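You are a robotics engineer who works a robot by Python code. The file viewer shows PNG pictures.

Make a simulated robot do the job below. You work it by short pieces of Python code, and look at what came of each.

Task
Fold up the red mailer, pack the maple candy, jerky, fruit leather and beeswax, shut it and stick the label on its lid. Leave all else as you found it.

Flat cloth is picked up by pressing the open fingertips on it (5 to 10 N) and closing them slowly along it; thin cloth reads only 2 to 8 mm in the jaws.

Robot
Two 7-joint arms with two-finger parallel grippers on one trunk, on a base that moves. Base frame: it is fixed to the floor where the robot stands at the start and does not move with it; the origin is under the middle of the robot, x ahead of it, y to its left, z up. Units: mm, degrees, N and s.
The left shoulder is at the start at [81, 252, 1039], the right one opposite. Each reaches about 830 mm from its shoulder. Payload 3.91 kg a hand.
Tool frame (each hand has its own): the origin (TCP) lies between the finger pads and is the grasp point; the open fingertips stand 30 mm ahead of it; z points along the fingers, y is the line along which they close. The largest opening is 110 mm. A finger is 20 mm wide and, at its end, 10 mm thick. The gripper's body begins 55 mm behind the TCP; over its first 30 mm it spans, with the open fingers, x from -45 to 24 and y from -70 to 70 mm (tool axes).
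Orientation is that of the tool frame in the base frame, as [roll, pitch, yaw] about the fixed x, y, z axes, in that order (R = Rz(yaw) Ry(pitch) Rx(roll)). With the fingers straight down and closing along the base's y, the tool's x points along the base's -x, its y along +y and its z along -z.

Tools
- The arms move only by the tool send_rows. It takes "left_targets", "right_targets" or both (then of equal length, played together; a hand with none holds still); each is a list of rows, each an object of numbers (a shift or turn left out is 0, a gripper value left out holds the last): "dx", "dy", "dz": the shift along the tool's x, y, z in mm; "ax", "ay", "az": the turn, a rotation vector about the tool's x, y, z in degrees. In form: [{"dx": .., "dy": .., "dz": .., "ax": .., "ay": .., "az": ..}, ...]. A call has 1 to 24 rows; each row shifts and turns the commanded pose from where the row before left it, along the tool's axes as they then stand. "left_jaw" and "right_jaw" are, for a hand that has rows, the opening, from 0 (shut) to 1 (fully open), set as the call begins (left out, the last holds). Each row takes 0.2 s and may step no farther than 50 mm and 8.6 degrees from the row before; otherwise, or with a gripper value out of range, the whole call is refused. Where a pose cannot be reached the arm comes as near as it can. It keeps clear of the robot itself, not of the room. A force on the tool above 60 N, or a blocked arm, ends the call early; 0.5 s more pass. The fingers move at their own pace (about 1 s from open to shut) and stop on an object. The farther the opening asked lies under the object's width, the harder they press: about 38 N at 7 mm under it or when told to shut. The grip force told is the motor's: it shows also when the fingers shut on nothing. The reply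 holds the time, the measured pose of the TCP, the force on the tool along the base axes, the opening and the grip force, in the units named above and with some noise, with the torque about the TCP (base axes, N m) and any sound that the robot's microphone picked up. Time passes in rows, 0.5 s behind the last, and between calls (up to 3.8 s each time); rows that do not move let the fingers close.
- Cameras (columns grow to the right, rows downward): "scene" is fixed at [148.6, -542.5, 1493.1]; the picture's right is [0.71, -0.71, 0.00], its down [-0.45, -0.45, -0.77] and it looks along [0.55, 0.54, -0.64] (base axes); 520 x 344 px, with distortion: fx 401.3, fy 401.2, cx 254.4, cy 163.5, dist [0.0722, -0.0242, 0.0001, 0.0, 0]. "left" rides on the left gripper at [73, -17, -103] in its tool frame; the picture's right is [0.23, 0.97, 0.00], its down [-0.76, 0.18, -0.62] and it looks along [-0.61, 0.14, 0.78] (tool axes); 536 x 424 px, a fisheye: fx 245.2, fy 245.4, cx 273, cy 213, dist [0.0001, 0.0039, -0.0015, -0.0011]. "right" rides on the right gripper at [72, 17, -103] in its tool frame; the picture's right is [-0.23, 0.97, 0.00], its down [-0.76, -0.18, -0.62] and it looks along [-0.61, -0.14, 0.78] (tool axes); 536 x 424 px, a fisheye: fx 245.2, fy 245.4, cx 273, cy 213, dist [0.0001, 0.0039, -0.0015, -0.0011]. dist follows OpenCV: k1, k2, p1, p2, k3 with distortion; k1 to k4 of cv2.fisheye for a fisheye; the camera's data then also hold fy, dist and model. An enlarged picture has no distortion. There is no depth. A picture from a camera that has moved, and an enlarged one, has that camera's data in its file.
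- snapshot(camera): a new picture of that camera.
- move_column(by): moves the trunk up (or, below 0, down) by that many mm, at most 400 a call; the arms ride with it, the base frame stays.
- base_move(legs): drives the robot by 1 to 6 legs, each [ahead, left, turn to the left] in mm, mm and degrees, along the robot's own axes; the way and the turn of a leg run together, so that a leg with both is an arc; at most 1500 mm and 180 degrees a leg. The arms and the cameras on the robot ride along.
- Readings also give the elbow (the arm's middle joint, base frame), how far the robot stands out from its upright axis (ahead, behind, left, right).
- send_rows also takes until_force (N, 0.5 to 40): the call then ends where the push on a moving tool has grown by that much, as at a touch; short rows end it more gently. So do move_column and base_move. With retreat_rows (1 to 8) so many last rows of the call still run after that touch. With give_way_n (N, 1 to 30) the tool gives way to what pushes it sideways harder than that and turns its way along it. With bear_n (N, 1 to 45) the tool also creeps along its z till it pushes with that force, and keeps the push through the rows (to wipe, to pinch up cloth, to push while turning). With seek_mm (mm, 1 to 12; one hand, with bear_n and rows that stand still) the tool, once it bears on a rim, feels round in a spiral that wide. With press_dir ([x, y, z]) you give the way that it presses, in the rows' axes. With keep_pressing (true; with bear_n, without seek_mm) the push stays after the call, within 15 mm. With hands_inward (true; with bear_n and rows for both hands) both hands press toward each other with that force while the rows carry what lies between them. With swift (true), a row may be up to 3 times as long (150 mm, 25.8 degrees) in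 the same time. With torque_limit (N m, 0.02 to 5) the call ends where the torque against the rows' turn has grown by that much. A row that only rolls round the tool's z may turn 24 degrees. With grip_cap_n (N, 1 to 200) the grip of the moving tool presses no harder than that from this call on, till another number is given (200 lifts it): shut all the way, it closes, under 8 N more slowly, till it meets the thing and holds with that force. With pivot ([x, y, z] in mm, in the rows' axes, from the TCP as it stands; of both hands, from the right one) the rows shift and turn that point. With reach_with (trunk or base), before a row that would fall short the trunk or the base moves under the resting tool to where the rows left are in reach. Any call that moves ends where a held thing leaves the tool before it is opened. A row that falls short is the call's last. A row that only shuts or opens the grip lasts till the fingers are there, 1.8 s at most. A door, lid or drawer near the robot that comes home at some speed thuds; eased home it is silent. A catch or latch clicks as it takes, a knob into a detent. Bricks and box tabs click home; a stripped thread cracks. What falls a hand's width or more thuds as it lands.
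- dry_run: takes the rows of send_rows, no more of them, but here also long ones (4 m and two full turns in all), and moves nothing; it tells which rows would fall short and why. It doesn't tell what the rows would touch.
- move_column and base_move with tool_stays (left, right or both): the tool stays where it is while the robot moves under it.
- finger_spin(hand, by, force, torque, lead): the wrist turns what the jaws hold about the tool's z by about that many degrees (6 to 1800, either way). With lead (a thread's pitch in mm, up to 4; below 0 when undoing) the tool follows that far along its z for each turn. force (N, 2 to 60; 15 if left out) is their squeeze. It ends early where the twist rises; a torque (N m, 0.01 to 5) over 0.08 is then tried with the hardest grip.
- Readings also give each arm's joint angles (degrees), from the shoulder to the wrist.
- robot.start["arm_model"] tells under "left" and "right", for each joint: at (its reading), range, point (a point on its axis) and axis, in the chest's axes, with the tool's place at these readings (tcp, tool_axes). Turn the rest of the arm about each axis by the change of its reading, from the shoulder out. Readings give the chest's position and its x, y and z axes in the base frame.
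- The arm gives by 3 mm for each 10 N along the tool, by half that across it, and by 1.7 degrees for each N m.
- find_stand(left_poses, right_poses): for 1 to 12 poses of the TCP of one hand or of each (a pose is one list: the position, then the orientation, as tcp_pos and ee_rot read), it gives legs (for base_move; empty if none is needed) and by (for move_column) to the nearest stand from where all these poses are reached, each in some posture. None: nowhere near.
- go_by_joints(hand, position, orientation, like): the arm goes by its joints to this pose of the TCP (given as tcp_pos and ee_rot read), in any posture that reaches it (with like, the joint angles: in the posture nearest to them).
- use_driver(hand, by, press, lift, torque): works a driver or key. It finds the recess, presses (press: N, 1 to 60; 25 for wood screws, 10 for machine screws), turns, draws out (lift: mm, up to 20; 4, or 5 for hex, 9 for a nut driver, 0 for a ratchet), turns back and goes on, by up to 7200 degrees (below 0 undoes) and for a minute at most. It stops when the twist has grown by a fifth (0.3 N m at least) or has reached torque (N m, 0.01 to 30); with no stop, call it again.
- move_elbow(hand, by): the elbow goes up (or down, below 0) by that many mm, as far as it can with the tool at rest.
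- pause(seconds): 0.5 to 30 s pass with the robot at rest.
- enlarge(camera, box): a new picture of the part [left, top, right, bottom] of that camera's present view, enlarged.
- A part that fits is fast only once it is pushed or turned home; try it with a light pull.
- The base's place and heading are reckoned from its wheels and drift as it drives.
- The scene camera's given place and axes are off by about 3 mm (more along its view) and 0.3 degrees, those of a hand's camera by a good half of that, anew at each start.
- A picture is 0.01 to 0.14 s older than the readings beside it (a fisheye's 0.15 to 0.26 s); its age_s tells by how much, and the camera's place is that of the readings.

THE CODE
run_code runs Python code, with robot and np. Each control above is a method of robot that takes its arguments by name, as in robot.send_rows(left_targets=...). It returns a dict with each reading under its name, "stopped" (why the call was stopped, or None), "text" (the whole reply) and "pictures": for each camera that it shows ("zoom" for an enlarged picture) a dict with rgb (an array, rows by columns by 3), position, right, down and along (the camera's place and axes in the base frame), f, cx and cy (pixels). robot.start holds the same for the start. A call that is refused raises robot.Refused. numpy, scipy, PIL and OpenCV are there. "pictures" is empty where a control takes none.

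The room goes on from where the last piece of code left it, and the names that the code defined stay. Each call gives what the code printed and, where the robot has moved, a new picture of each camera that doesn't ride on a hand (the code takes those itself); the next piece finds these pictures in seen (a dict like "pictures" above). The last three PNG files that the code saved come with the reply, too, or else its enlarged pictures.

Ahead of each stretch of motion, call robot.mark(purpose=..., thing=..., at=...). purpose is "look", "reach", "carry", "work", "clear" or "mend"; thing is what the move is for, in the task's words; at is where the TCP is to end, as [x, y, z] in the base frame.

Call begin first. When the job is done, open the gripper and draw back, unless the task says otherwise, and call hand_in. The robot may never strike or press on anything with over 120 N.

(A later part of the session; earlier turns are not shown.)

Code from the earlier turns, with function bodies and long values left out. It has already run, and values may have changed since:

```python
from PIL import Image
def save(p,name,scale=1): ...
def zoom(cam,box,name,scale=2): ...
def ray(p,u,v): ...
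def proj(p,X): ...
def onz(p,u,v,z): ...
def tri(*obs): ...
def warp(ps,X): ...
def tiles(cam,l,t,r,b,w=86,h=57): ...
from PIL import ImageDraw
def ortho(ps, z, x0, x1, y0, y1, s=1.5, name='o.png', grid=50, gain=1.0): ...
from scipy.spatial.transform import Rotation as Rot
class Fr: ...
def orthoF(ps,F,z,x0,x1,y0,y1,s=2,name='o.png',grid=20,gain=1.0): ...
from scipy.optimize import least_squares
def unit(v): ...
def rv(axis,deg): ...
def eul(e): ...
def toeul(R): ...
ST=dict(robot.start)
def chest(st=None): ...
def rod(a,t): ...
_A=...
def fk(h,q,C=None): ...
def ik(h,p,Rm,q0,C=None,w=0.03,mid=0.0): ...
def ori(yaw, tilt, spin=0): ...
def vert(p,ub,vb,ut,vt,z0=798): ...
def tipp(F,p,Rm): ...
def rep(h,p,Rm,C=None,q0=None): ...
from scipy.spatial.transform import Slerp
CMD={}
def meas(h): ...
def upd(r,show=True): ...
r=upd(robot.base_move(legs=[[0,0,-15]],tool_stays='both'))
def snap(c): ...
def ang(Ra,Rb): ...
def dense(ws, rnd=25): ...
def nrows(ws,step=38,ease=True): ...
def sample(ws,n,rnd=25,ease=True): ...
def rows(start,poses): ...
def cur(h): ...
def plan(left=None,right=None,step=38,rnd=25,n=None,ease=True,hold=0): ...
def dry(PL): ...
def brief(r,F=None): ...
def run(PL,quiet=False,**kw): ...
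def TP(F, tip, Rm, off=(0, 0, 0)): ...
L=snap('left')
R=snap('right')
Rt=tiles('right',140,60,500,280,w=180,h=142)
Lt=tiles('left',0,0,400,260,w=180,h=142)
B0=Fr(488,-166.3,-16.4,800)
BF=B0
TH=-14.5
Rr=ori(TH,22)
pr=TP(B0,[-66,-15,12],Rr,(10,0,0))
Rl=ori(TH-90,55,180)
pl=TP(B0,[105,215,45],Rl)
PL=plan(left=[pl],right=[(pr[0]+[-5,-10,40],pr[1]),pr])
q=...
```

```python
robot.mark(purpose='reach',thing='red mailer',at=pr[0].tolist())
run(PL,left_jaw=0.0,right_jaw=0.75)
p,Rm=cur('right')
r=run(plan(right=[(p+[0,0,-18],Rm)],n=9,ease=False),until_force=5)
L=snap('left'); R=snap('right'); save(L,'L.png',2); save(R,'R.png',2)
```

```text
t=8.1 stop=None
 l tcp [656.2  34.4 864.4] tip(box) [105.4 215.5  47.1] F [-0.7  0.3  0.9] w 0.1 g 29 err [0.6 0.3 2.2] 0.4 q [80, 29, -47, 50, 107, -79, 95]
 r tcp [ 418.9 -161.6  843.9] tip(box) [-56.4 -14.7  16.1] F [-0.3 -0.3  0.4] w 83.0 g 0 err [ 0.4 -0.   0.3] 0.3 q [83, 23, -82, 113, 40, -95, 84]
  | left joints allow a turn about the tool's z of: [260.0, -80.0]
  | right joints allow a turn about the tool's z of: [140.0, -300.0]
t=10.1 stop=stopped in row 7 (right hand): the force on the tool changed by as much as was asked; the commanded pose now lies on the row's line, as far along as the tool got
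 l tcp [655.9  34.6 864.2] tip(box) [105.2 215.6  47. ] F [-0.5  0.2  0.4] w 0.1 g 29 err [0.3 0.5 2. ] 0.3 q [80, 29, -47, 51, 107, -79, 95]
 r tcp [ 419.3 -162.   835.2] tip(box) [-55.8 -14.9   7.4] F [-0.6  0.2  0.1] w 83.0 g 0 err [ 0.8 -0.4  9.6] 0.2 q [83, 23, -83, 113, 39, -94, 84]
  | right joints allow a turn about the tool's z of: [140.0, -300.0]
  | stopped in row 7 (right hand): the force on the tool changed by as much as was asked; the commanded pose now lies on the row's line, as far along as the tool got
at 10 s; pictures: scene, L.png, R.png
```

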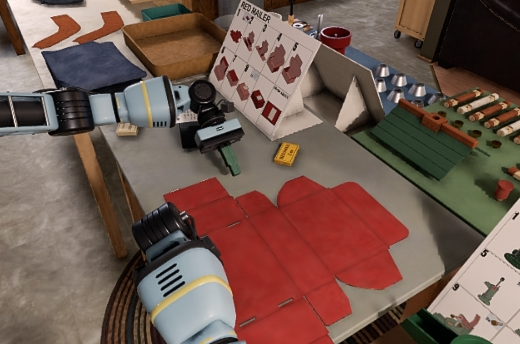

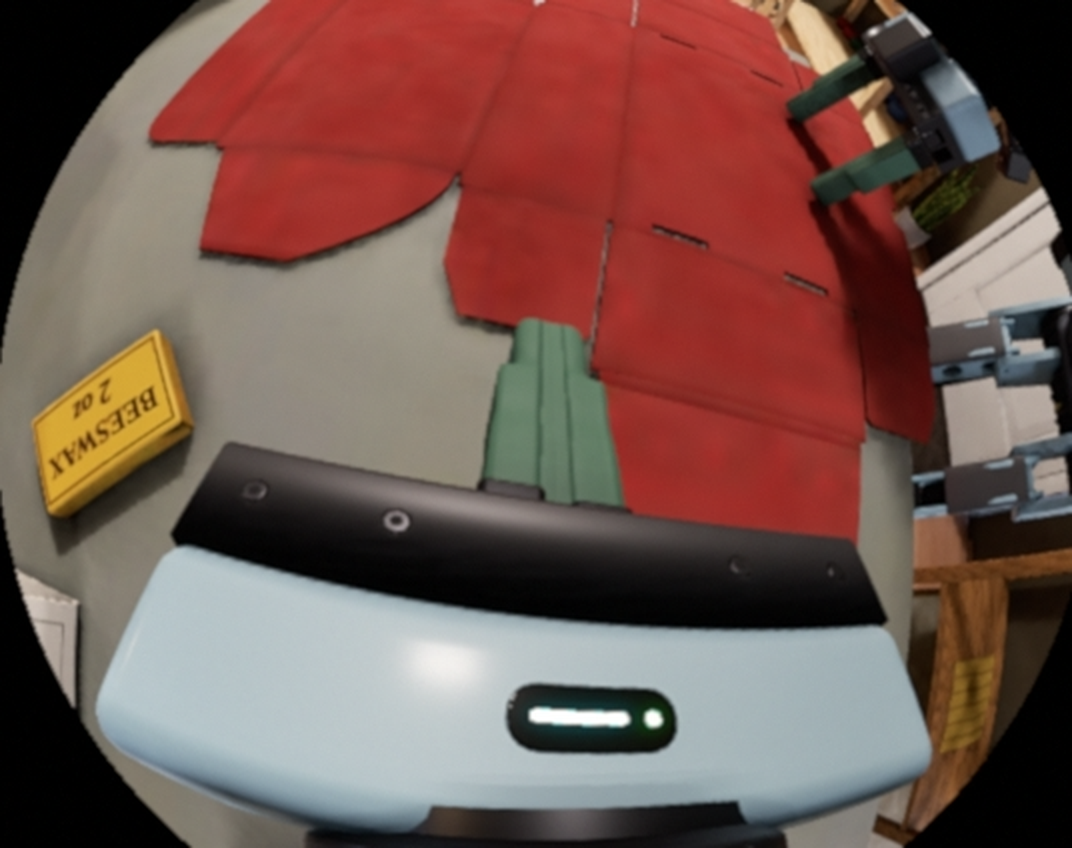

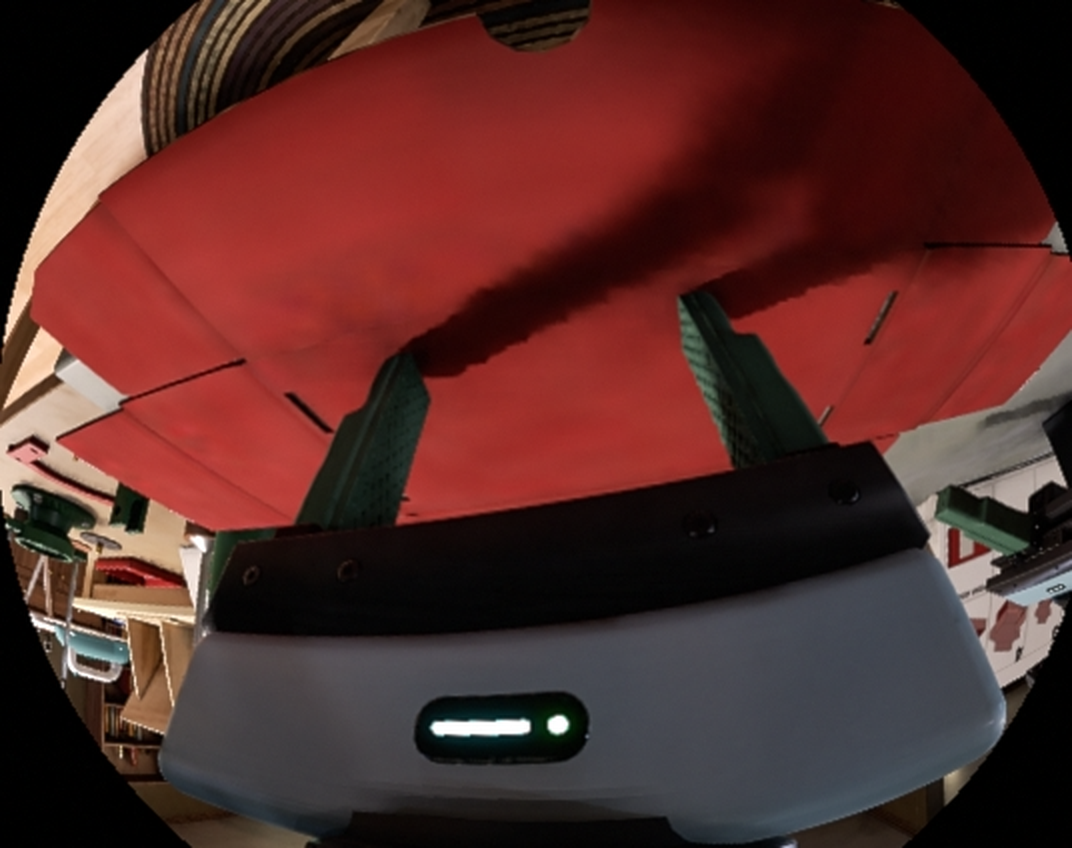

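```python
p,Rm=cur('right'); eu=np.array([np.cos(np.radians(TH)),np.sin(np.radians(TH)),0]); ev=np.array([-eu[1],eu[0],0]); ez=np.array([0,0,1.])
p1=p+[0,0,-3.6]
robot.mark(purpose='work',thing='red mailer',at=(p1-85*eu).tolist())
PL={'right':[(p+[0,0,-2],Rm),(p1,Rm),(p1,Rm)]+sample([(p1,Rm),(p1-85*eu,Rm)],10)+[(p1-85*eu,Rm)]*2}
r=run(PL)
L=snap('left'); R=snap('right'); save(L,'L.png',2); 
orthoF([R],B0,2,-260,20,-260,260,2.5,'o3.png');
orthoF([L],B0,2,-200,320,-220,320,2,'o2.png');
```

```text
t=13.1 stop=None
 l tcp [656.1  34.8 864.7] tip(box) [105.3 215.9  47.4] F [-0.4  0.3 -0.4] w 0.1 g 30 err [0.5 0.7 2.5] 0.4 q [80, 29, -47, 50, 107, -79, 94]
 r tcp [ 337.3 -140.5  832.5] tip(box) [-140.5  -17.5    4.7] F [ 1.2 -0.3  3.2] w 83.0 g 0 err [0.3 0.2 0.9] 0.1 q [78, 23, -87, 126, 34, -103, 94]
  | left_mean force: [0.21, -0.33, 0.07]
  | right_mean force: [1.33, -0.28, 3.59]
  | right joints allow a turn about the tool's z of: [110.0, -290.0]
at 13 s; pictures: scene, L.png, o3.png, o2.png
```

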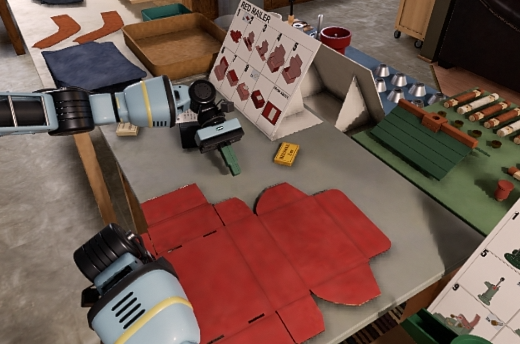

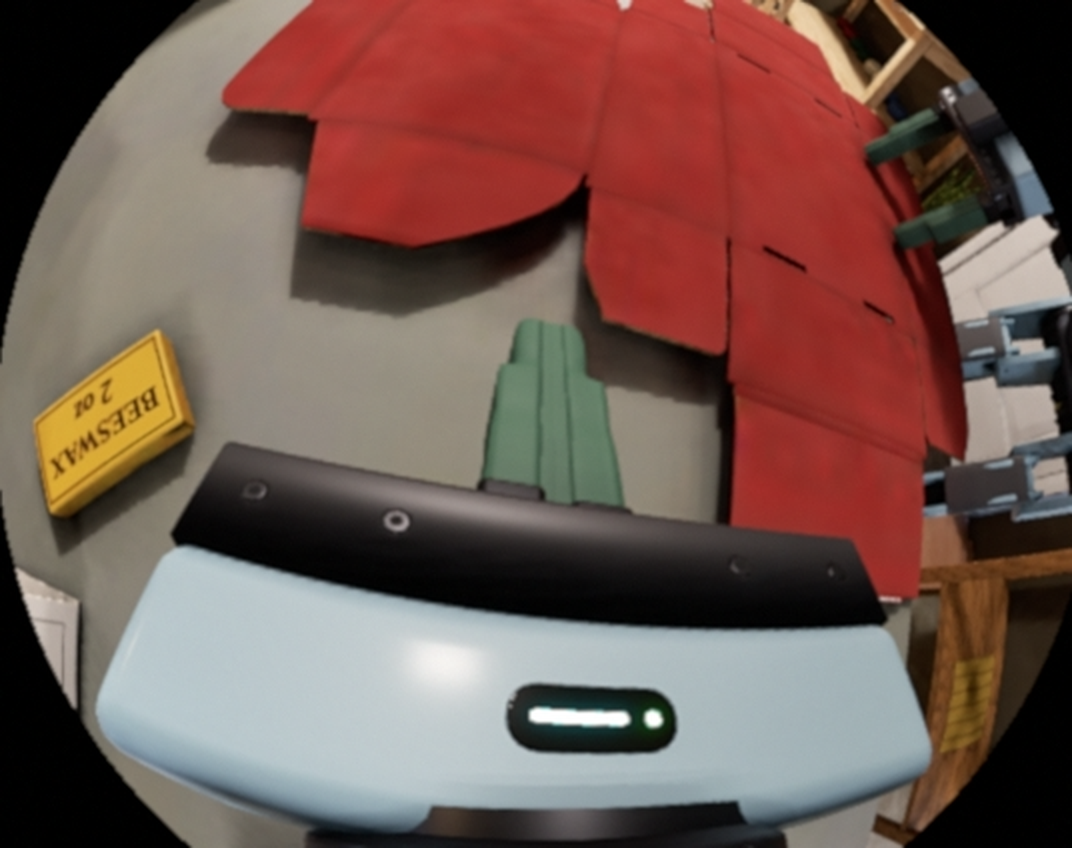

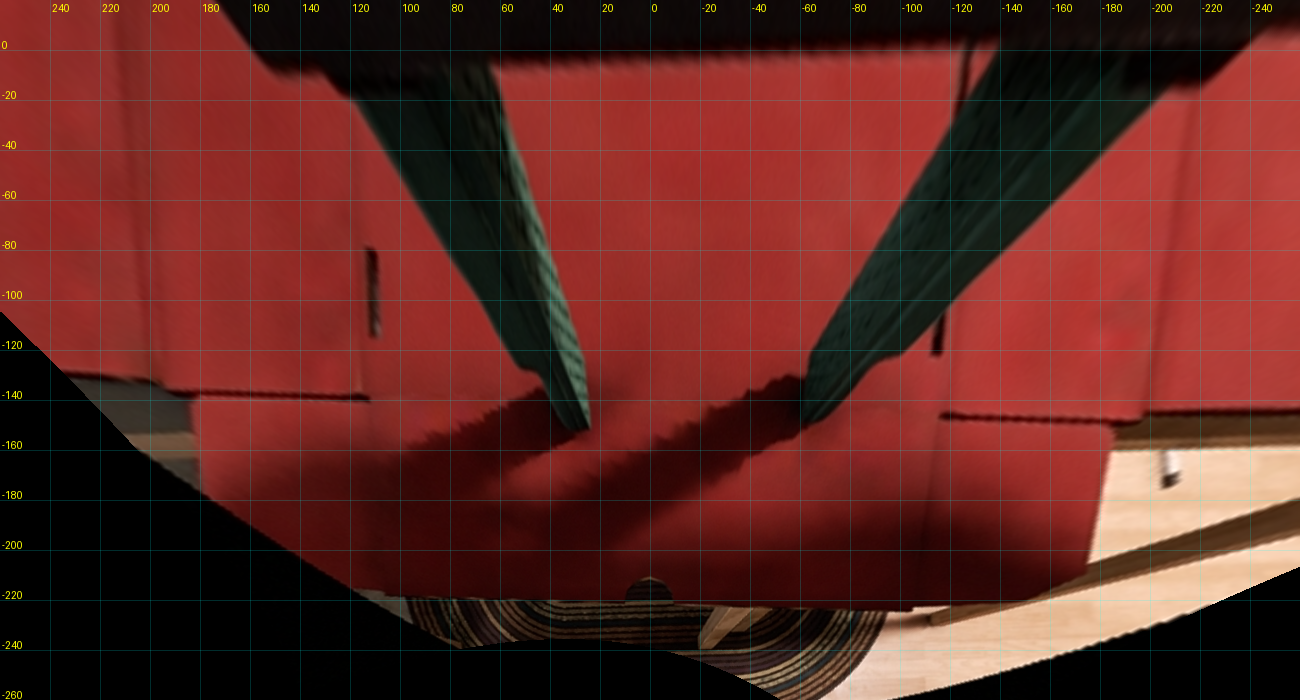

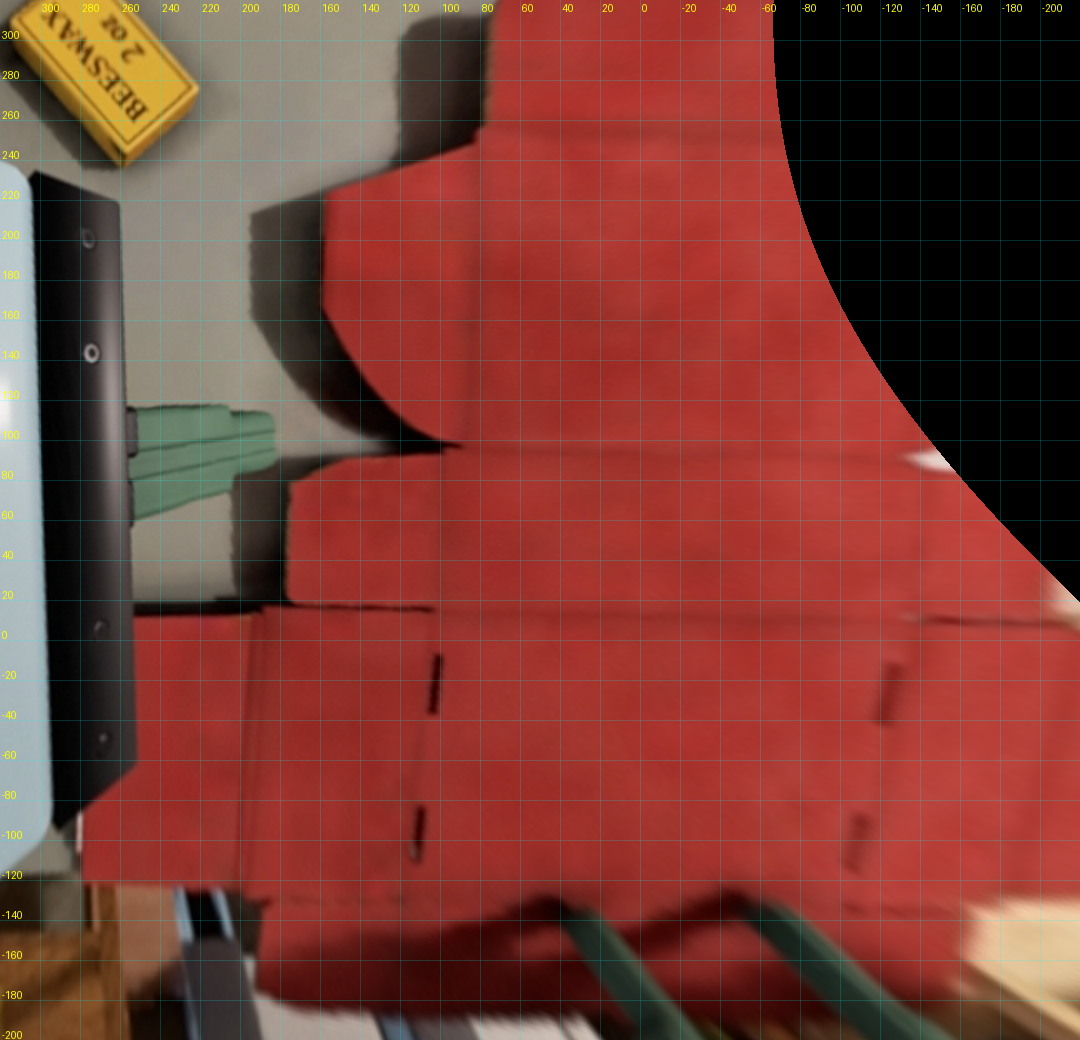

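```python
# ---- model of the blank: flat coordinates (u,v), panels with hinges
def mir(pts,s): return [(u,v*s) for u,v in pts]
PAN={'base':(None,None,[(-77,-119),(-77,119),(77,119),(77,-119)]),
 'front':('base',((-77,0),(0,1)),[(-77,-115.5),(-77,115.5),(-155,115.5),(-155,-115.5)]),
 'back':('base',((77,0),(0,-1)),[(77,-115.5),(77,115.5),(155,115.5),(155,-115.5)]),
 'lid':('back',((155,0),(0,-1)),[(155,-107.5),(155,107.5),(304,107.5),(304,-107.5)]),
 'tuck':('lid',((304,0),(0,-1)),[(304,103),(358,103),(371,97),(378,80),(378,-80),(371,-97),(358,-103),(304,-103)])}
for s,n in((1,'L'),(-1,'R')):
    PAN['fe'+n]=('front',((0,115.5*s),(s,0)),mir([(-79,115.5),(-79,182),(-83,187),(-137,187),(-149,163),(-152,115.5)],s))
    PAN['be'+n]=('back',((0,115.5*s),(s,0)),mir([(79,115.5),(79,182),(83,187),(137,187),(149,163),(152,115.5)],s))
    PAN['du'+n]=('lid',((0,107.5*s),(s,0)),mir([(157,107.5),(159,122),(170,143),(191,163),(218,178),(273,178),(297,107.5)],s))
    PAN['ow'+n]=('base',((0,119*s),(s,0)),mir([(-77,119),(-77,197.5),(77,197.5),(77,119)],s))
    PAN['sp'+n]=('ow'+n,((0,197.5*s),(s,0)),mir([(-73,197.5),(-73,203.5),(73,203.5),(73,197.5)],s))
    PAN['iw'+n]=('sp'+n,((0,203.5*s),(s,0)),mir([(-73,203.5),(-70.5,280),(70.5,280),(73,203.5)],s))
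def ptrans(name,A):
    par,hg,_=PAN[name]
    if par is None: return np.eye(3),np.zeros(3)
    Rp,tp=ptrans(par,A); o=np.array([*hg[0],0.]); Ri=rod(np.array([*hg[1],0.]),np.radians(A.get(name,0)))
    return Rp@Ri,tp+Rp@(o-Ri@o)
def bpt(name,uv,A,w=0):
    Rm,t=ptrans(name,A); x=Rm@np.array([uv[0],uv[1],w],float)+t
    Rb=Rot.from_euler('xyz',[A.get('roll',0),-A.get('pitch',0),A['yaw']],degrees=True).as_matrix()
    return Rb@x+np.array([A['x'],A['y'],A.get('z',802.5)])
def overlay(p,A,name,scale=2,only=None,extra=()):
    im=Image.fromarray(p['rgb']); im=im.resize((int(im.width*scale),int(im.height*scale)),Image.LANCZOS); d=ImageDraw.Draw(im,'RGBA')
    for n,(par,hg,pts) in PAN.items():
        if only and n not in only: continue
        X=np.array([bpt(n,uv,A) for uv in pts+pts[:1]])
        X=np.vstack([np.linspace(a,b,12) for a,b in zip(X[:-1],X[1:])])
        if p.get('model')!='fisheye' and (((X-p['position'])@p['along'])<10).any(): continue
        uv=(proj(p,X)+.5)*scale; d.line([tuple(x) for x in uv],fill=(0,255,255,150),width=1)
    for X in extra:
        u,v=(proj(p,X)+.5)*scale; d.ellipse([u-3,v-3,u+3,v+3],outline=(255,255,0))
    im.save(name)
def fit(A,keys,obs,sc=2,prior=0.01):
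    def f(x):
        B=dict(A); B.update(zip(keys,x)); out=[]
        for p,n,uv,px in obs:
            X=bpt(n,uv,B); d=ray(p,px[0]/sc-.5,px[1]/sc-.5); out+=list(np.cross(X-p['position'],d))
        return np.concatenate([out,prior*(x-x0)])
    x0=np.array([A.get(k,802.5 if k=='z' else 0) for k in keys],float); s=least_squares(f,x0); B=dict(A); B.update(zip(keys,s.x))
    print({k:round(float(B[k]),1) for k in keys},'res',np.linalg.norm(s.fun[:3*len(obs)].reshape(-1,3),axis=1).round(1)); return B
c=B0.w([-66,-1,0]); A=dict(x=c[0],y=c[1],z=807,yaw=-17.5,pitch=5)
zs=robot.enlarge(camera='scene',box=[130,160,406,344])['pictures']['zoom']
overlay(zs,A,'z1.png'); overlay(L,A,'L.png'); overlay(R,A,'R.png')
```

```text
at 13 s; pictures: z1.png, L.png, R.png
```

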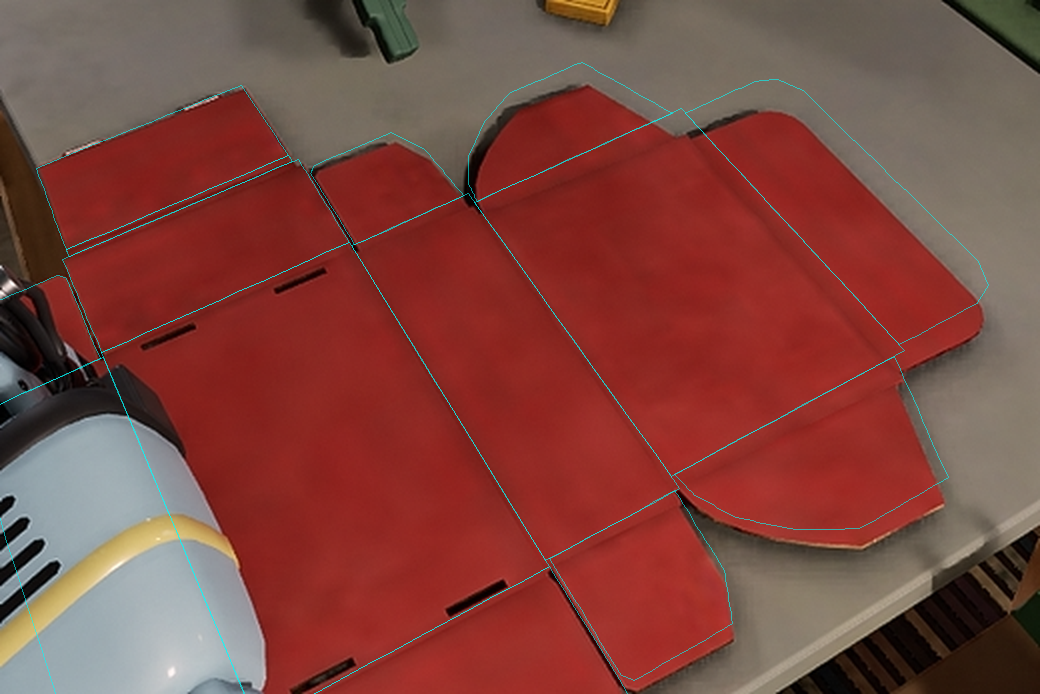

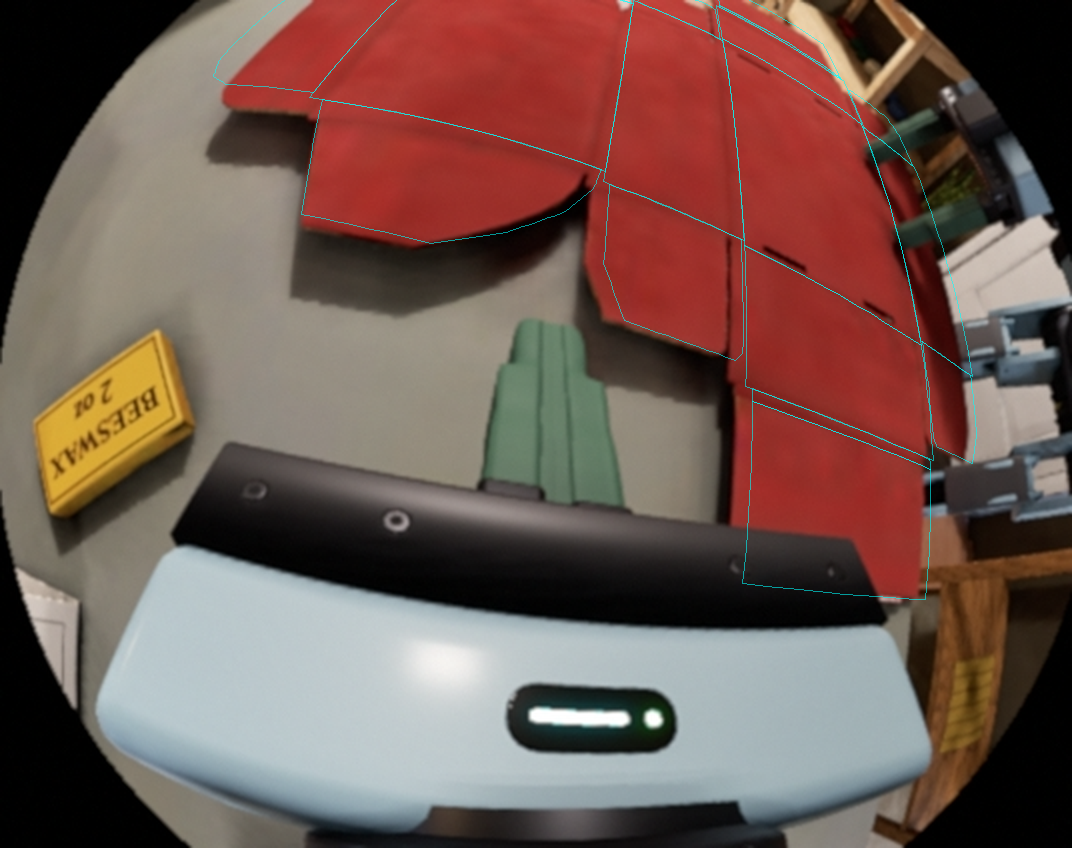

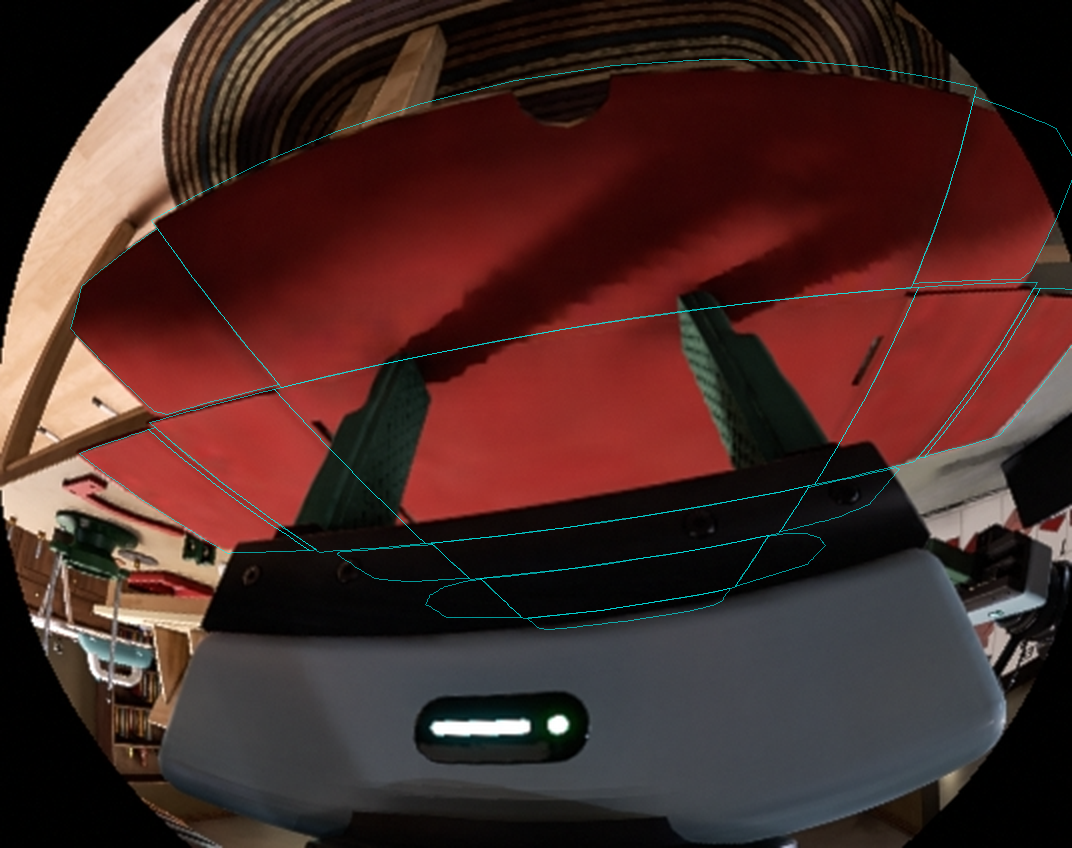

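```python
obs=[(zs,'duL',(273,178),(588,86)),(zs,'lid',(304,107.5),(689,137)),(zs,'lid',(304,-107.5),(902,383)),(zs,'duR',(273,-178),(943,505)),(zs,'duR',(218,-178),(864,546)),
(zs,'iwL',(-70.5,280),(38,170)),(zs,'iwL',(70.5,280),(244,87)),(zs,'base',(77,-115.5),(548,569)),(zs,'base',(77,115.5),(358,250)),(zs,'beR',(137,-187),(733,639)),(zs,'beL',(137,187),(390,143)),
(L,'duL',(273,178),(304,227)),(L,'duL',(218,178),(410,244)),(L,'lid',(304,107.5),(312,116)),(L,'beL',(137,187),(603,317)),(L,'base',(77,115.5),(728,238)),(L,'lid',(156,107.5),(586,175)),
(R,'base',(-77,115.5),(908,292)),(R,'base',(-77,-115.5),(279,388)),(R,'front',(-155,-115.5),(156,222)),(R,'front',(-155,115.5),(973,95))]
A=fit(A,['x','y','z','yaw','pitch','roll','back','lid','front'],obs)
for n,uv in [('duL',(273,178)),('duL',(218,178)),('duL',(191,163)),('lid',(155,107)),('base',(77,119)),('base',(0,0)),('base',(-77,0))]: print(n,uv,B0.l(bpt(n,uv,A)).round(1))
print(B0.l(tri((zs,588/2,86/2),(L,304/2,227/2))[0]))
```

```text
{'x': 425.7, 'y': -150.7, 'z': 804.3, 'yaw': -18.1, 'pitch': 3.5, 'roll': 0.3, 'back': -1.3, 'lid': -1.7, 'front': -1.4} res [2.5 2.1 2.9 2.6 2.5 4.1 4.  0.7 0.9 1.  6.  1.6 7.  2.7 3.2 3.8 3.5 0.5
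 1.3 0.9 0.3]
duL (273, 178) [213.7 167.3  13.9]
duL (218, 178) [158.8 168.9  13.4]
duL (191, 163) [131.3 154.7  13.1]
lid (155, 107) [93.7 99.8 12.6]
base (77, 119) [ 16.2 114.1   9.6]
base (0, 0) [-64.2  -2.6   4.3]
base (-77, 0) [-141.    -0.3   -0.4]
[213.50752316 166.03742817  12.6       ]
at 13 s; pictures: none, as the robot has not moved
```

```python
p,Rm=cur('right')
YB=-18.1
pl1=TP(B0,[138,192,11],ori(YB-90,52,180))
robot.mark(purpose='reach',thing='red mailer lid',at=pl1[0].tolist())
PL=plan(left=[pl1],right=[(p+[0,0,-3.0],Rm)],n=5,hold=2)
r=run(PL)
L=snap('left'); save(L,'L.png',2)
zs=robot.enlarge(camera='scene',box=[130,130,406,314])['pictures']['zoom']; save(zs,'z1.png',2)
```

```text
t=14.7 stop=None
 l tcp [678.    3.8 834.1] tip(box) [133.6 193.2  15.6] F [ 0.3 -0.4 -1. ] w 0.1 g 29 err [-3.9  2.4  4.6] 0.2 q [93, 10, -48, 10, 101, -85, 74]
 r tcp [ 336.  -140.4  829.6] tip(box) [-141.8  -17.8    1.8] F [1.4 0.8 4. ] w 83.0 g 0 err [-1.   0.3  1. ] 0.2 q [78, 23, -87, 126, 33, -103, 94]
  | left hand out of reach, approached as far as the arm can: row 5 (row 5: the arm is stretched; short by 4.0 mm and 0.0 degrees)
  | left joints allow a turn about the tool's z of: [250.0, -100.0]
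  | right joints allow a turn about the tool's z of: [140.0, -280.0]
at 15 s; pictures: scene, L.png, z1.png
```

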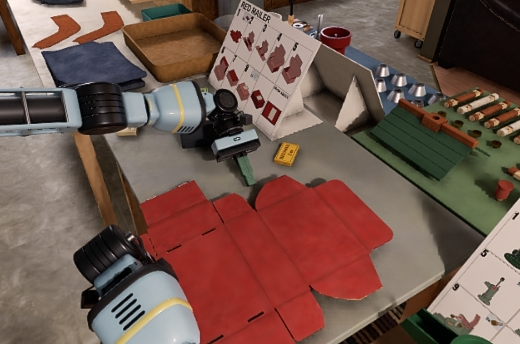

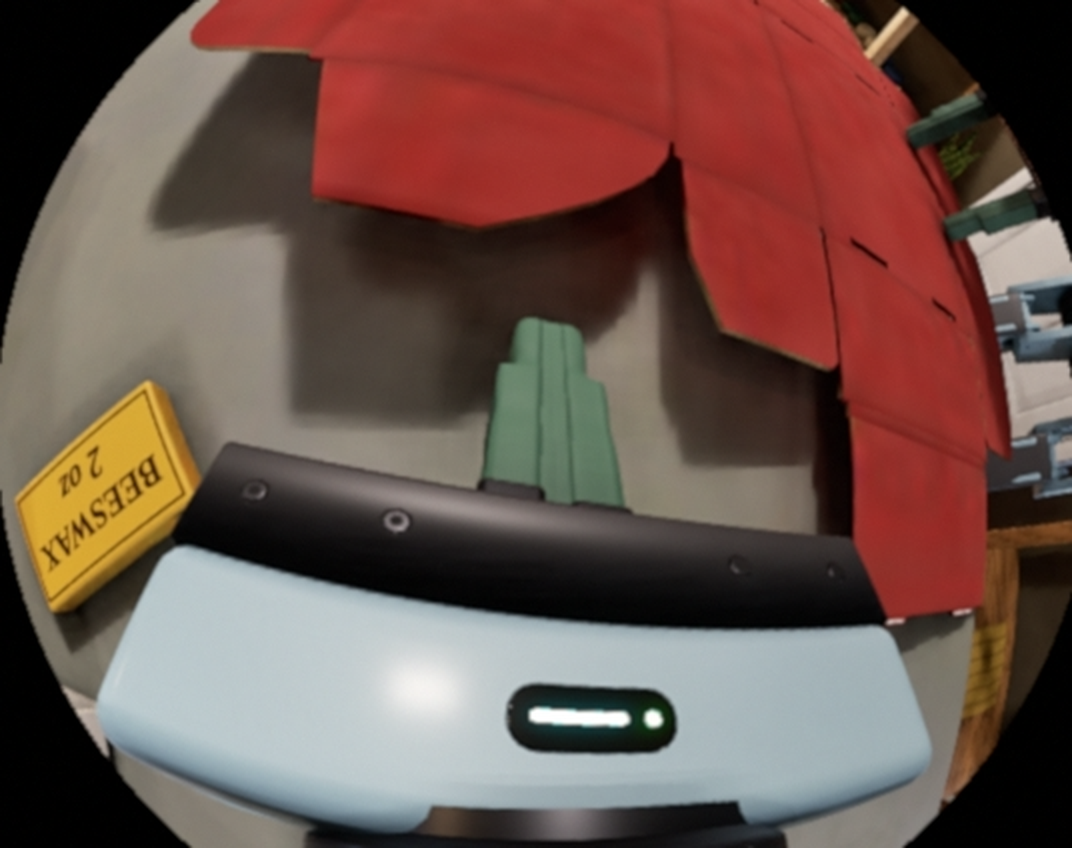

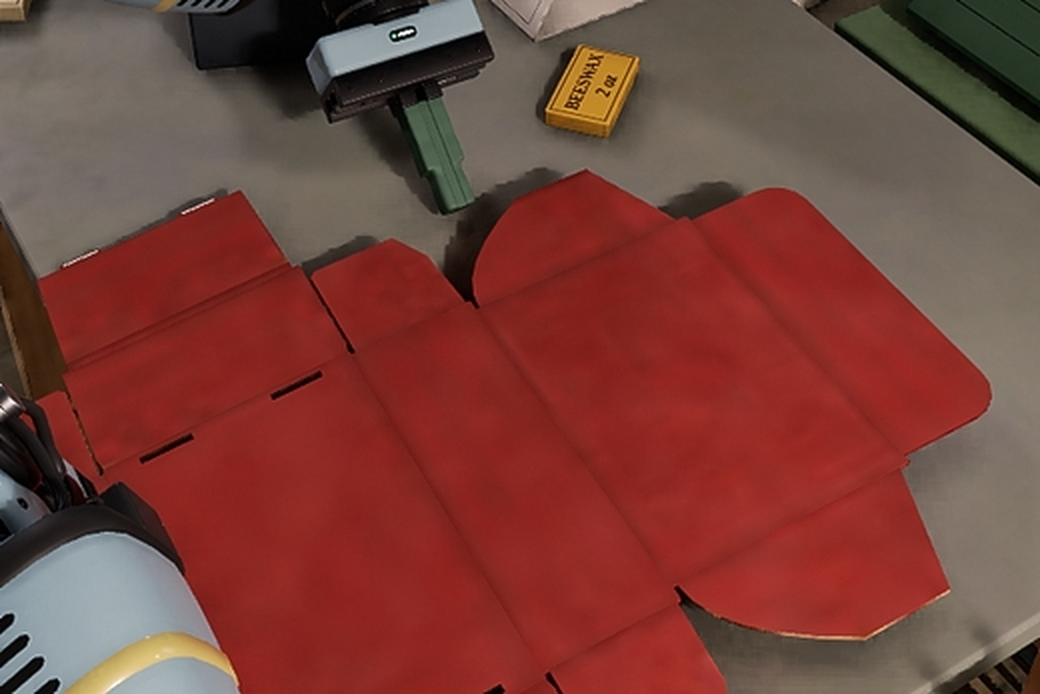

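```python
CMD['left']=None
print(B0.l(tri((zs,587/2,171/2),(L,313/2,193/2))[0]),B0.l(tri((zs,389/2,239/2),(L,724/2,326/2))[0]))
def chk(h,poses,F=None,every=1):
    F=F or BF; q=np.array(ST[h+'_joint angles'],float); rg=_A[h][5]
    for i,(p,Rm) in enumerate(poses):
        q,e,ea=ik(h,p,Rm,q,mid=2.0); pts=fk(h,q)[2]
        if i%every==0 or i==len(poses)-1 or e>1: print(h[0],i,'tip',F.l(p+30*Rm[:,2]).round(0),'q',q.round(0),'e %.1f'%e,'elb',F.l(pts[3]).round(0),'wr',F.l(pts[5]).round(0))
w1=TP(B0,[132,122,12],ori(YB-78,60,180))
PL=plan(left=[w1],step=25)
chk('left',PL['left']); dry(PL)
```

```text
[210.88914129 165.37103763  38.5       ] [ 74.64529977 179.89466146  25.5       ]
l 0 tip [133. 179.  15.] q [ 86.  16. -46.  27. 101. -81.  84.] e 0.0 elb [-170.  351.  219.] wr [130. 356. 146.]
l 1 tip [133. 155.  14.] q [ 81.  17. -44.  38. 101. -75.  91.] e 0.0 elb [-185.  361.  195.] wr [117. 337. 136.]
l 2 tip [132. 131.  12.] q [ 77.  18. -42.  45. 101. -69.  96.] e 0.0 elb [-198.  363.  176.] wr [103. 318. 126.]
l 3 tip [132. 122.  12.] q [ 75.  18. -41.  47. 100. -67.  98.] e 0.0 elb [-203.  363.  169.] wr [ 98. 310. 122.]
dry 4 rows: every row is in reach
at 15 s; pictures: scene
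```

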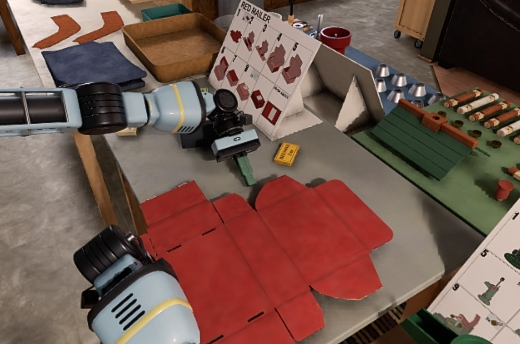

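```python
w1=TP(B0,[132,122,14],ori(YB-78,60,180))
robot.mark(purpose='reach',thing='red mailer lid',at=w1[0].tolist())
r=run(plan(left=[w1],step=25))
c=B0.w([-64.5,-2.6,0]); B1=Fr(c[0],c[1],YB,800); BF=B1
Rh=ori(YB+12,48)
p,Rm=cur('right')
h1=TP(B1,[-40,5,32],ori(YB+6,33),(10,0,0)); h2=TP(B1,[18,25,30],Rh,(10,0,0)); h3=TP(B1,[18,25,5],Rh,(10,0,0))
PLr=plan(right=[(p+[0,0,15],Rm),h1,h2,h3],step=25,rnd=12)
chk('right',PLr['right'],every=3); dry(PLr)
L=snap('left'); save(L,'L.png',2)
```

```text
t=16.0 stop=None
 l tcp [652.9 -59.8 830.4] tip(box) [132.6 123.2  15.4] F [-0.7  0.6 -0.1] w 0.1 g 29 err [1.1 0.9 1.4] 0.3 q [76, 19, -47, 48, 105, -65, 98]
 r tcp [ 336.  -140.6  828.7] tip(box) [-141.8  -18.     0.9] F [-0.2  0.2  3. ] w 83.0 g 0 err [-1.   0.1  0.1] 0.3 q [78, 23, -87, 126, 33, -102, 94]
  | left joints allow a turn about the tool's z of: [270.0, -70.0]
r 0 tip [-74. -16.  13.] q [ 85.  23. -93. 127.  38. -99. 100.] e 0.0 elb [ -97. -324.  204.] wr [-159.  -22.  216.]
r 3 tip [-26.   8.  37.] q [  97.   19. -102.  124.   33.  -94.  104.] e 0.0 elb [ -68. -302.  256.] wr [-150.   -7.  218.]
r 6 tip [20. 25. 37.] q [  91.   20. -101.  119.   15.  -90.   97.] e 0.0 elb [ -80. -308.  229.] wr [-137.   -7.  187.]
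r 8 tip [25. 26. 12.] q [ 83.  21. -96. 116.   7. -88.  91.] e 0.0 elb [-103. -313.  188.] wr [-135.   -8.  160.]
dry 9 rows: every row is in reach
at 16 s; pictures: scene, L.png
```

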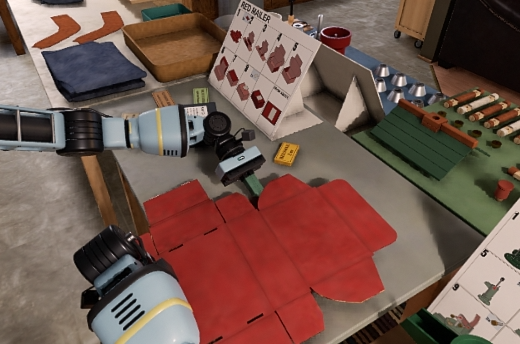

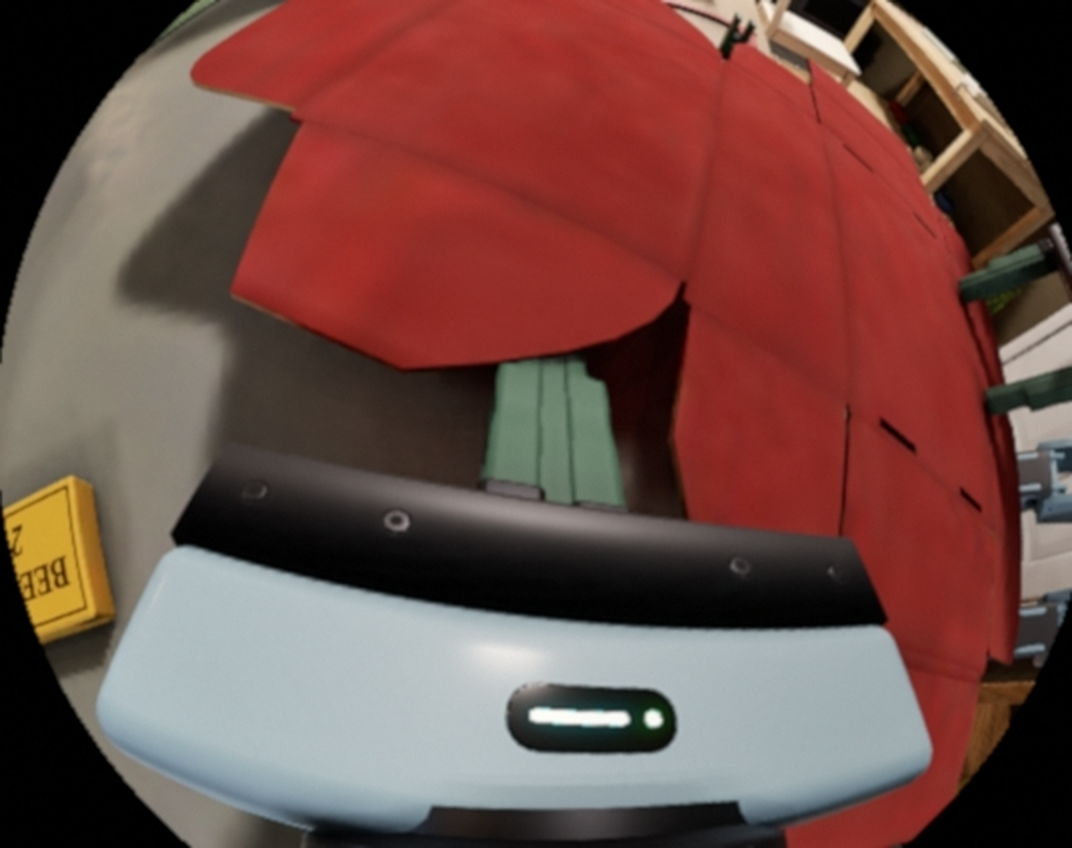

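```python
robot.mark(purpose='work',thing='red mailer base',at=h3[0].tolist())
r=run(PLr)
def press(h,F,keep=True,n=3,d=(0,0,-1.)):
    p,Rm=cur(h)
    kw=dict(keep_pressing=True) if keep else {}
    return run({h:[(p,Rm)]*n},bear_n=F,press_dir=(Rm.T@np.array(d)).tolist(),**kw)
r=press('right',18)
r=upd(robot.pause(seconds=0.5),False); brief(r,BF)
L=snap('left'); R=snap('right'); 
zs=robot.enlarge(camera='scene',box=[130,130,430,330])['pictures']['zoom']
A=dict(x=B1.o[0],y=B1.o[1],yaw=YB,back=17)
overlay(zs,A,'z1.png'); overlay(L,A,'L.png'); overlay(R,A,'R.png')
```

```text
t=18.2 stop=None
 l tcp [651.4 -60.  829.4] tip(box) [191.9 130.9  14.4] F [-1.1  0.5 -2.7] w 0.1 g 30 err [-0.4  0.7  0.4] 0.4 q [76, 19, -47, 48, 105, -65, 98]
 r tcp [ 434.7 -131.3  833.8] tip(box) [24.7 25.8 13.7] F [1.6 0.7 5.7] w 83.0 g 0 err [-0.1 -0.5  1.3] 0.3 q [83, 21, -96, 116, 8, -88, 90]
  | right joints allow a turn about the tool's z of: [150.0, -320.0]
t=19.2 stop=None
 l tcp [651.1 -60.  829.7] tip(box) [191.6 130.8  14.7] F [-0.8  0.4 -2.8] w 0.1 g 29 err [-0.7  0.7  0.7] 0.4 q [76, 19, -47, 48, 105, -65, 98]
 r tcp [ 435.6 -130.3  829.4] tip(box) [25.4 27.2  9.6] F [-0.1  0.5 14.8] w 83.0 g 0 err [ 0.8  0.5 -3.1] 0.7 q [83, 21, -97, 116, 7, -87, 91]
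  | left_mean force: [-0.68, 0.55, -3.11]
  | right_mean force: [0.0, -0.22, 10.1]
  | right joints allow a turn about the tool's z of: [150.0, -320.0]
t=19.7 stop=None
 l tcp [651.1 -60.  829.8] tip(box) [191.6 130.8  14.8] F [-0.7 -0.  -3. ] w 0.1 g 30 err [-0.7  0.7  0.8] 0.4 q [76, 19, -47, 48, 105, -65, 98]
 r tcp [ 436.  -130.2  829.3] tip(box) [25.8 27.4  9.5] F [-0.4 -0.6 17.1] w 83.0 g 0 err None  q [83, 21, -97, 116, 6, -87, 91]
  | left_mean force: [-0.28, 0.36, -2.93]
  | right_mean force: [0.47, 0.25, 15.47]
at 20 s; pictures: scene, z1.png, L.png, R.png
```

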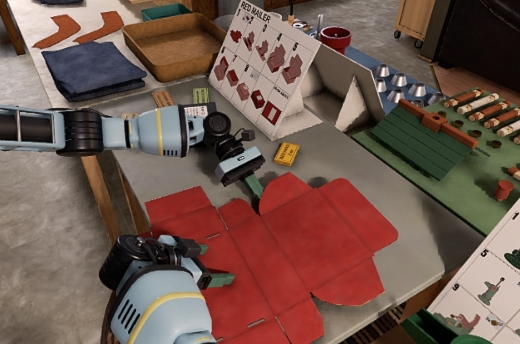

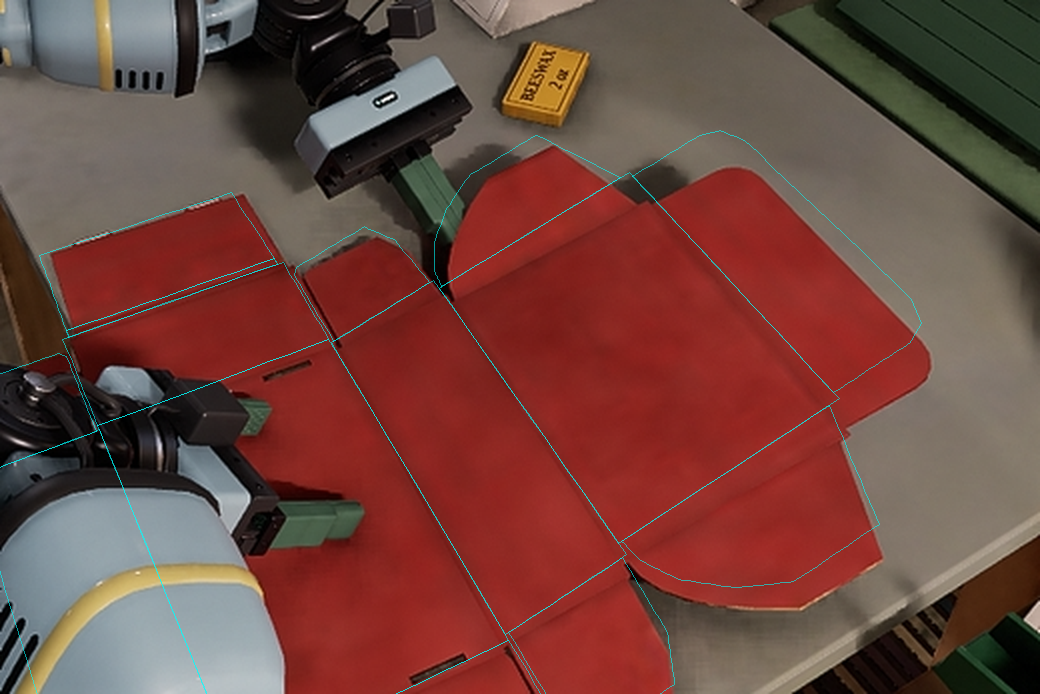

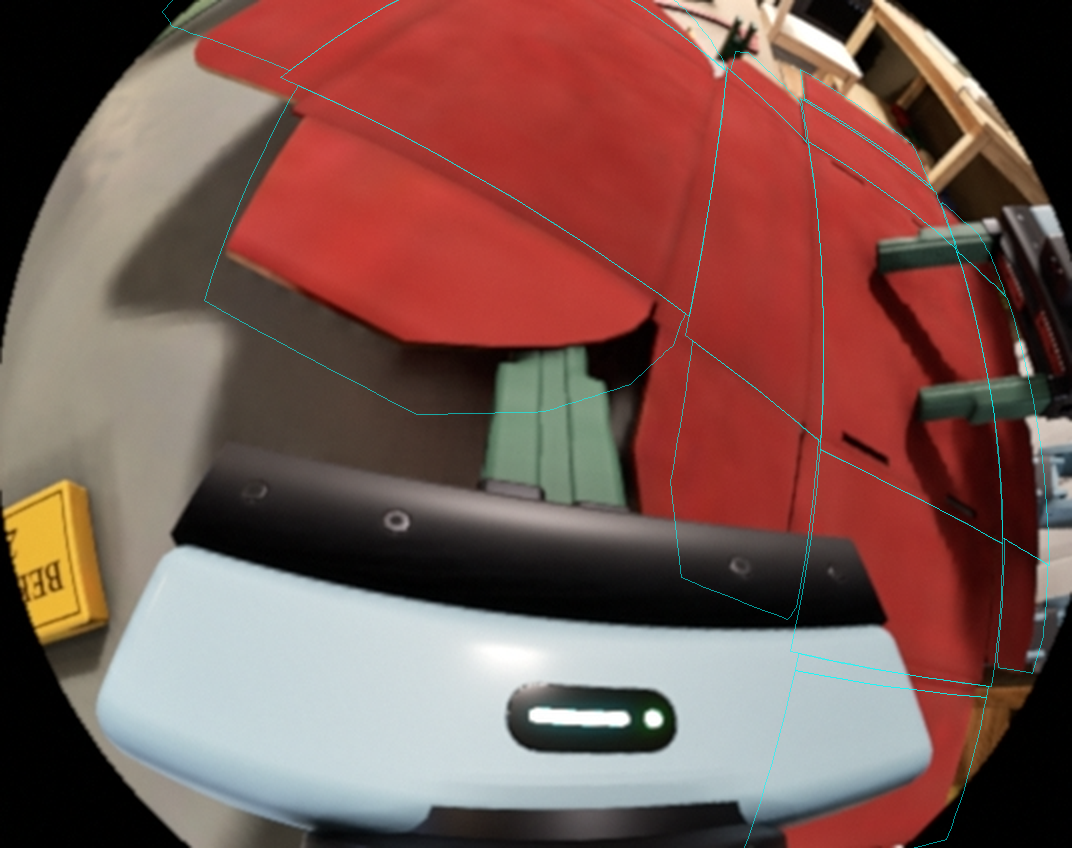

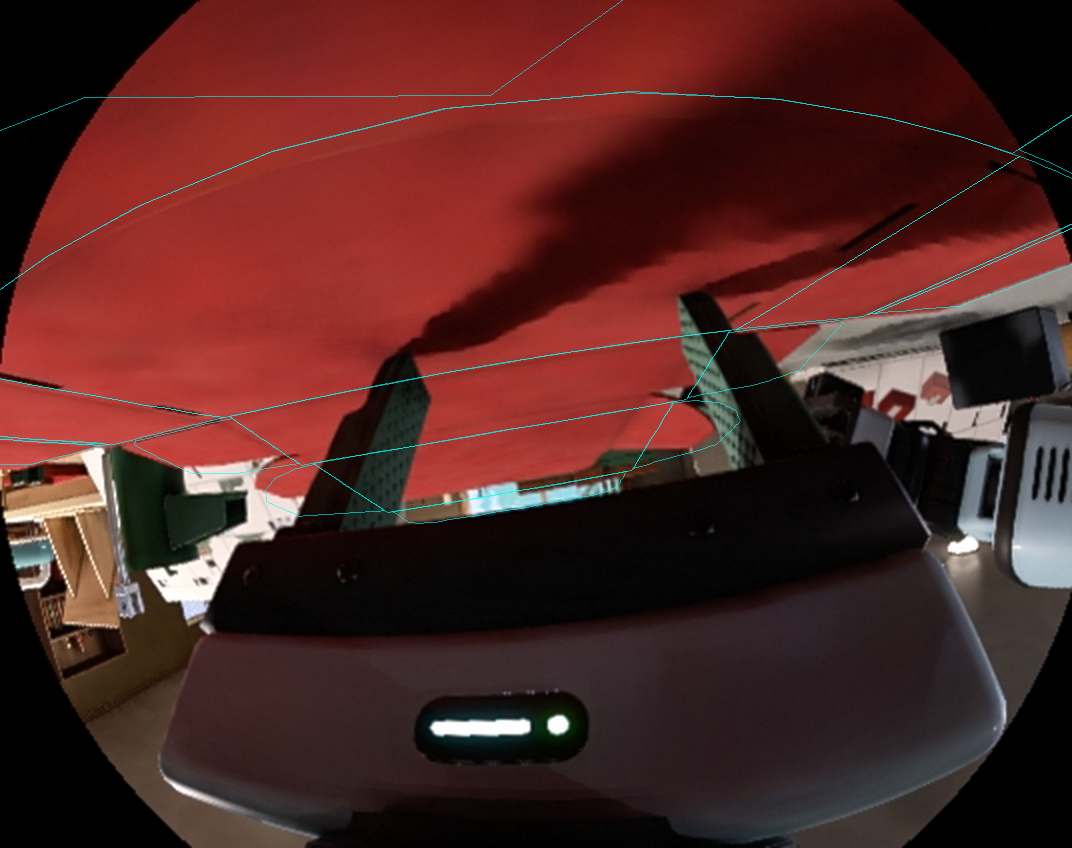

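```python
obs=[(zs,'duL',(273,178),(554,146)),(zs,'lid',(304,107.5),(650,204)),(zs,'lid',(304,-107.5),(848,433)),(zs,'duR',(273,-178),(882,559)),(zs,'duR',(218,-178),(802,608)),
(zs,'iwL',(-70.5,280),(49,254)),(zs,'iwL',(70.5,280),(244,195)),(zs,'base',(77,-115.5),(506,646)),(zs,'base',(77,115.5),(339,345)),(zs,'beL',(137,187),(372,238)),(zs,'lid',(156,-107.5),(626,563)),(zs,'base',(40,111.5),(287,371)),(zs,'base',(40,-111.5),(438,669)),
(L,'duL',(273,178),(227,249)),(L,'duL',(218,178),(401,339)),(L,'lid',(304,107.5),(294,108)),(L,'base',(77,115.5),(803,429)),(L,'lid',(156,107.5),(655,302)),(L,'base',(40,111.5),(865,448)),(L,'base',(40,-111.5),(849,172)),
(R,'base',(-40,111.5),(878,227)),(R,'base',(40,111.5),(742,311)),(R,'base',(40,-111.5),(174,410))]
A=fit(A,['x','y','z','yaw','back','lid','duL'],obs)
print(B1.l([A['x'],A['y'],A['z']]))
```

```text
{'x': 425.5, 'y': -154.3, 'z': 801.2, 'yaw': -19.6, 'back': 11.3, 'lid': 0.4, 'duL': 16.0} res [1.7 2.1 1.7 2.4 2.1 2.7 1.2 0.9 2.  4.9 0.7 1.6 2.1 2.1 4.5 1.5 3.8 3.4
 4.1 1.9 1.8 1.4 2.7]
[ 1.25289301 -3.44865678  1.19205244]
at 20 s; pictures: none, as the robot has not moved
```

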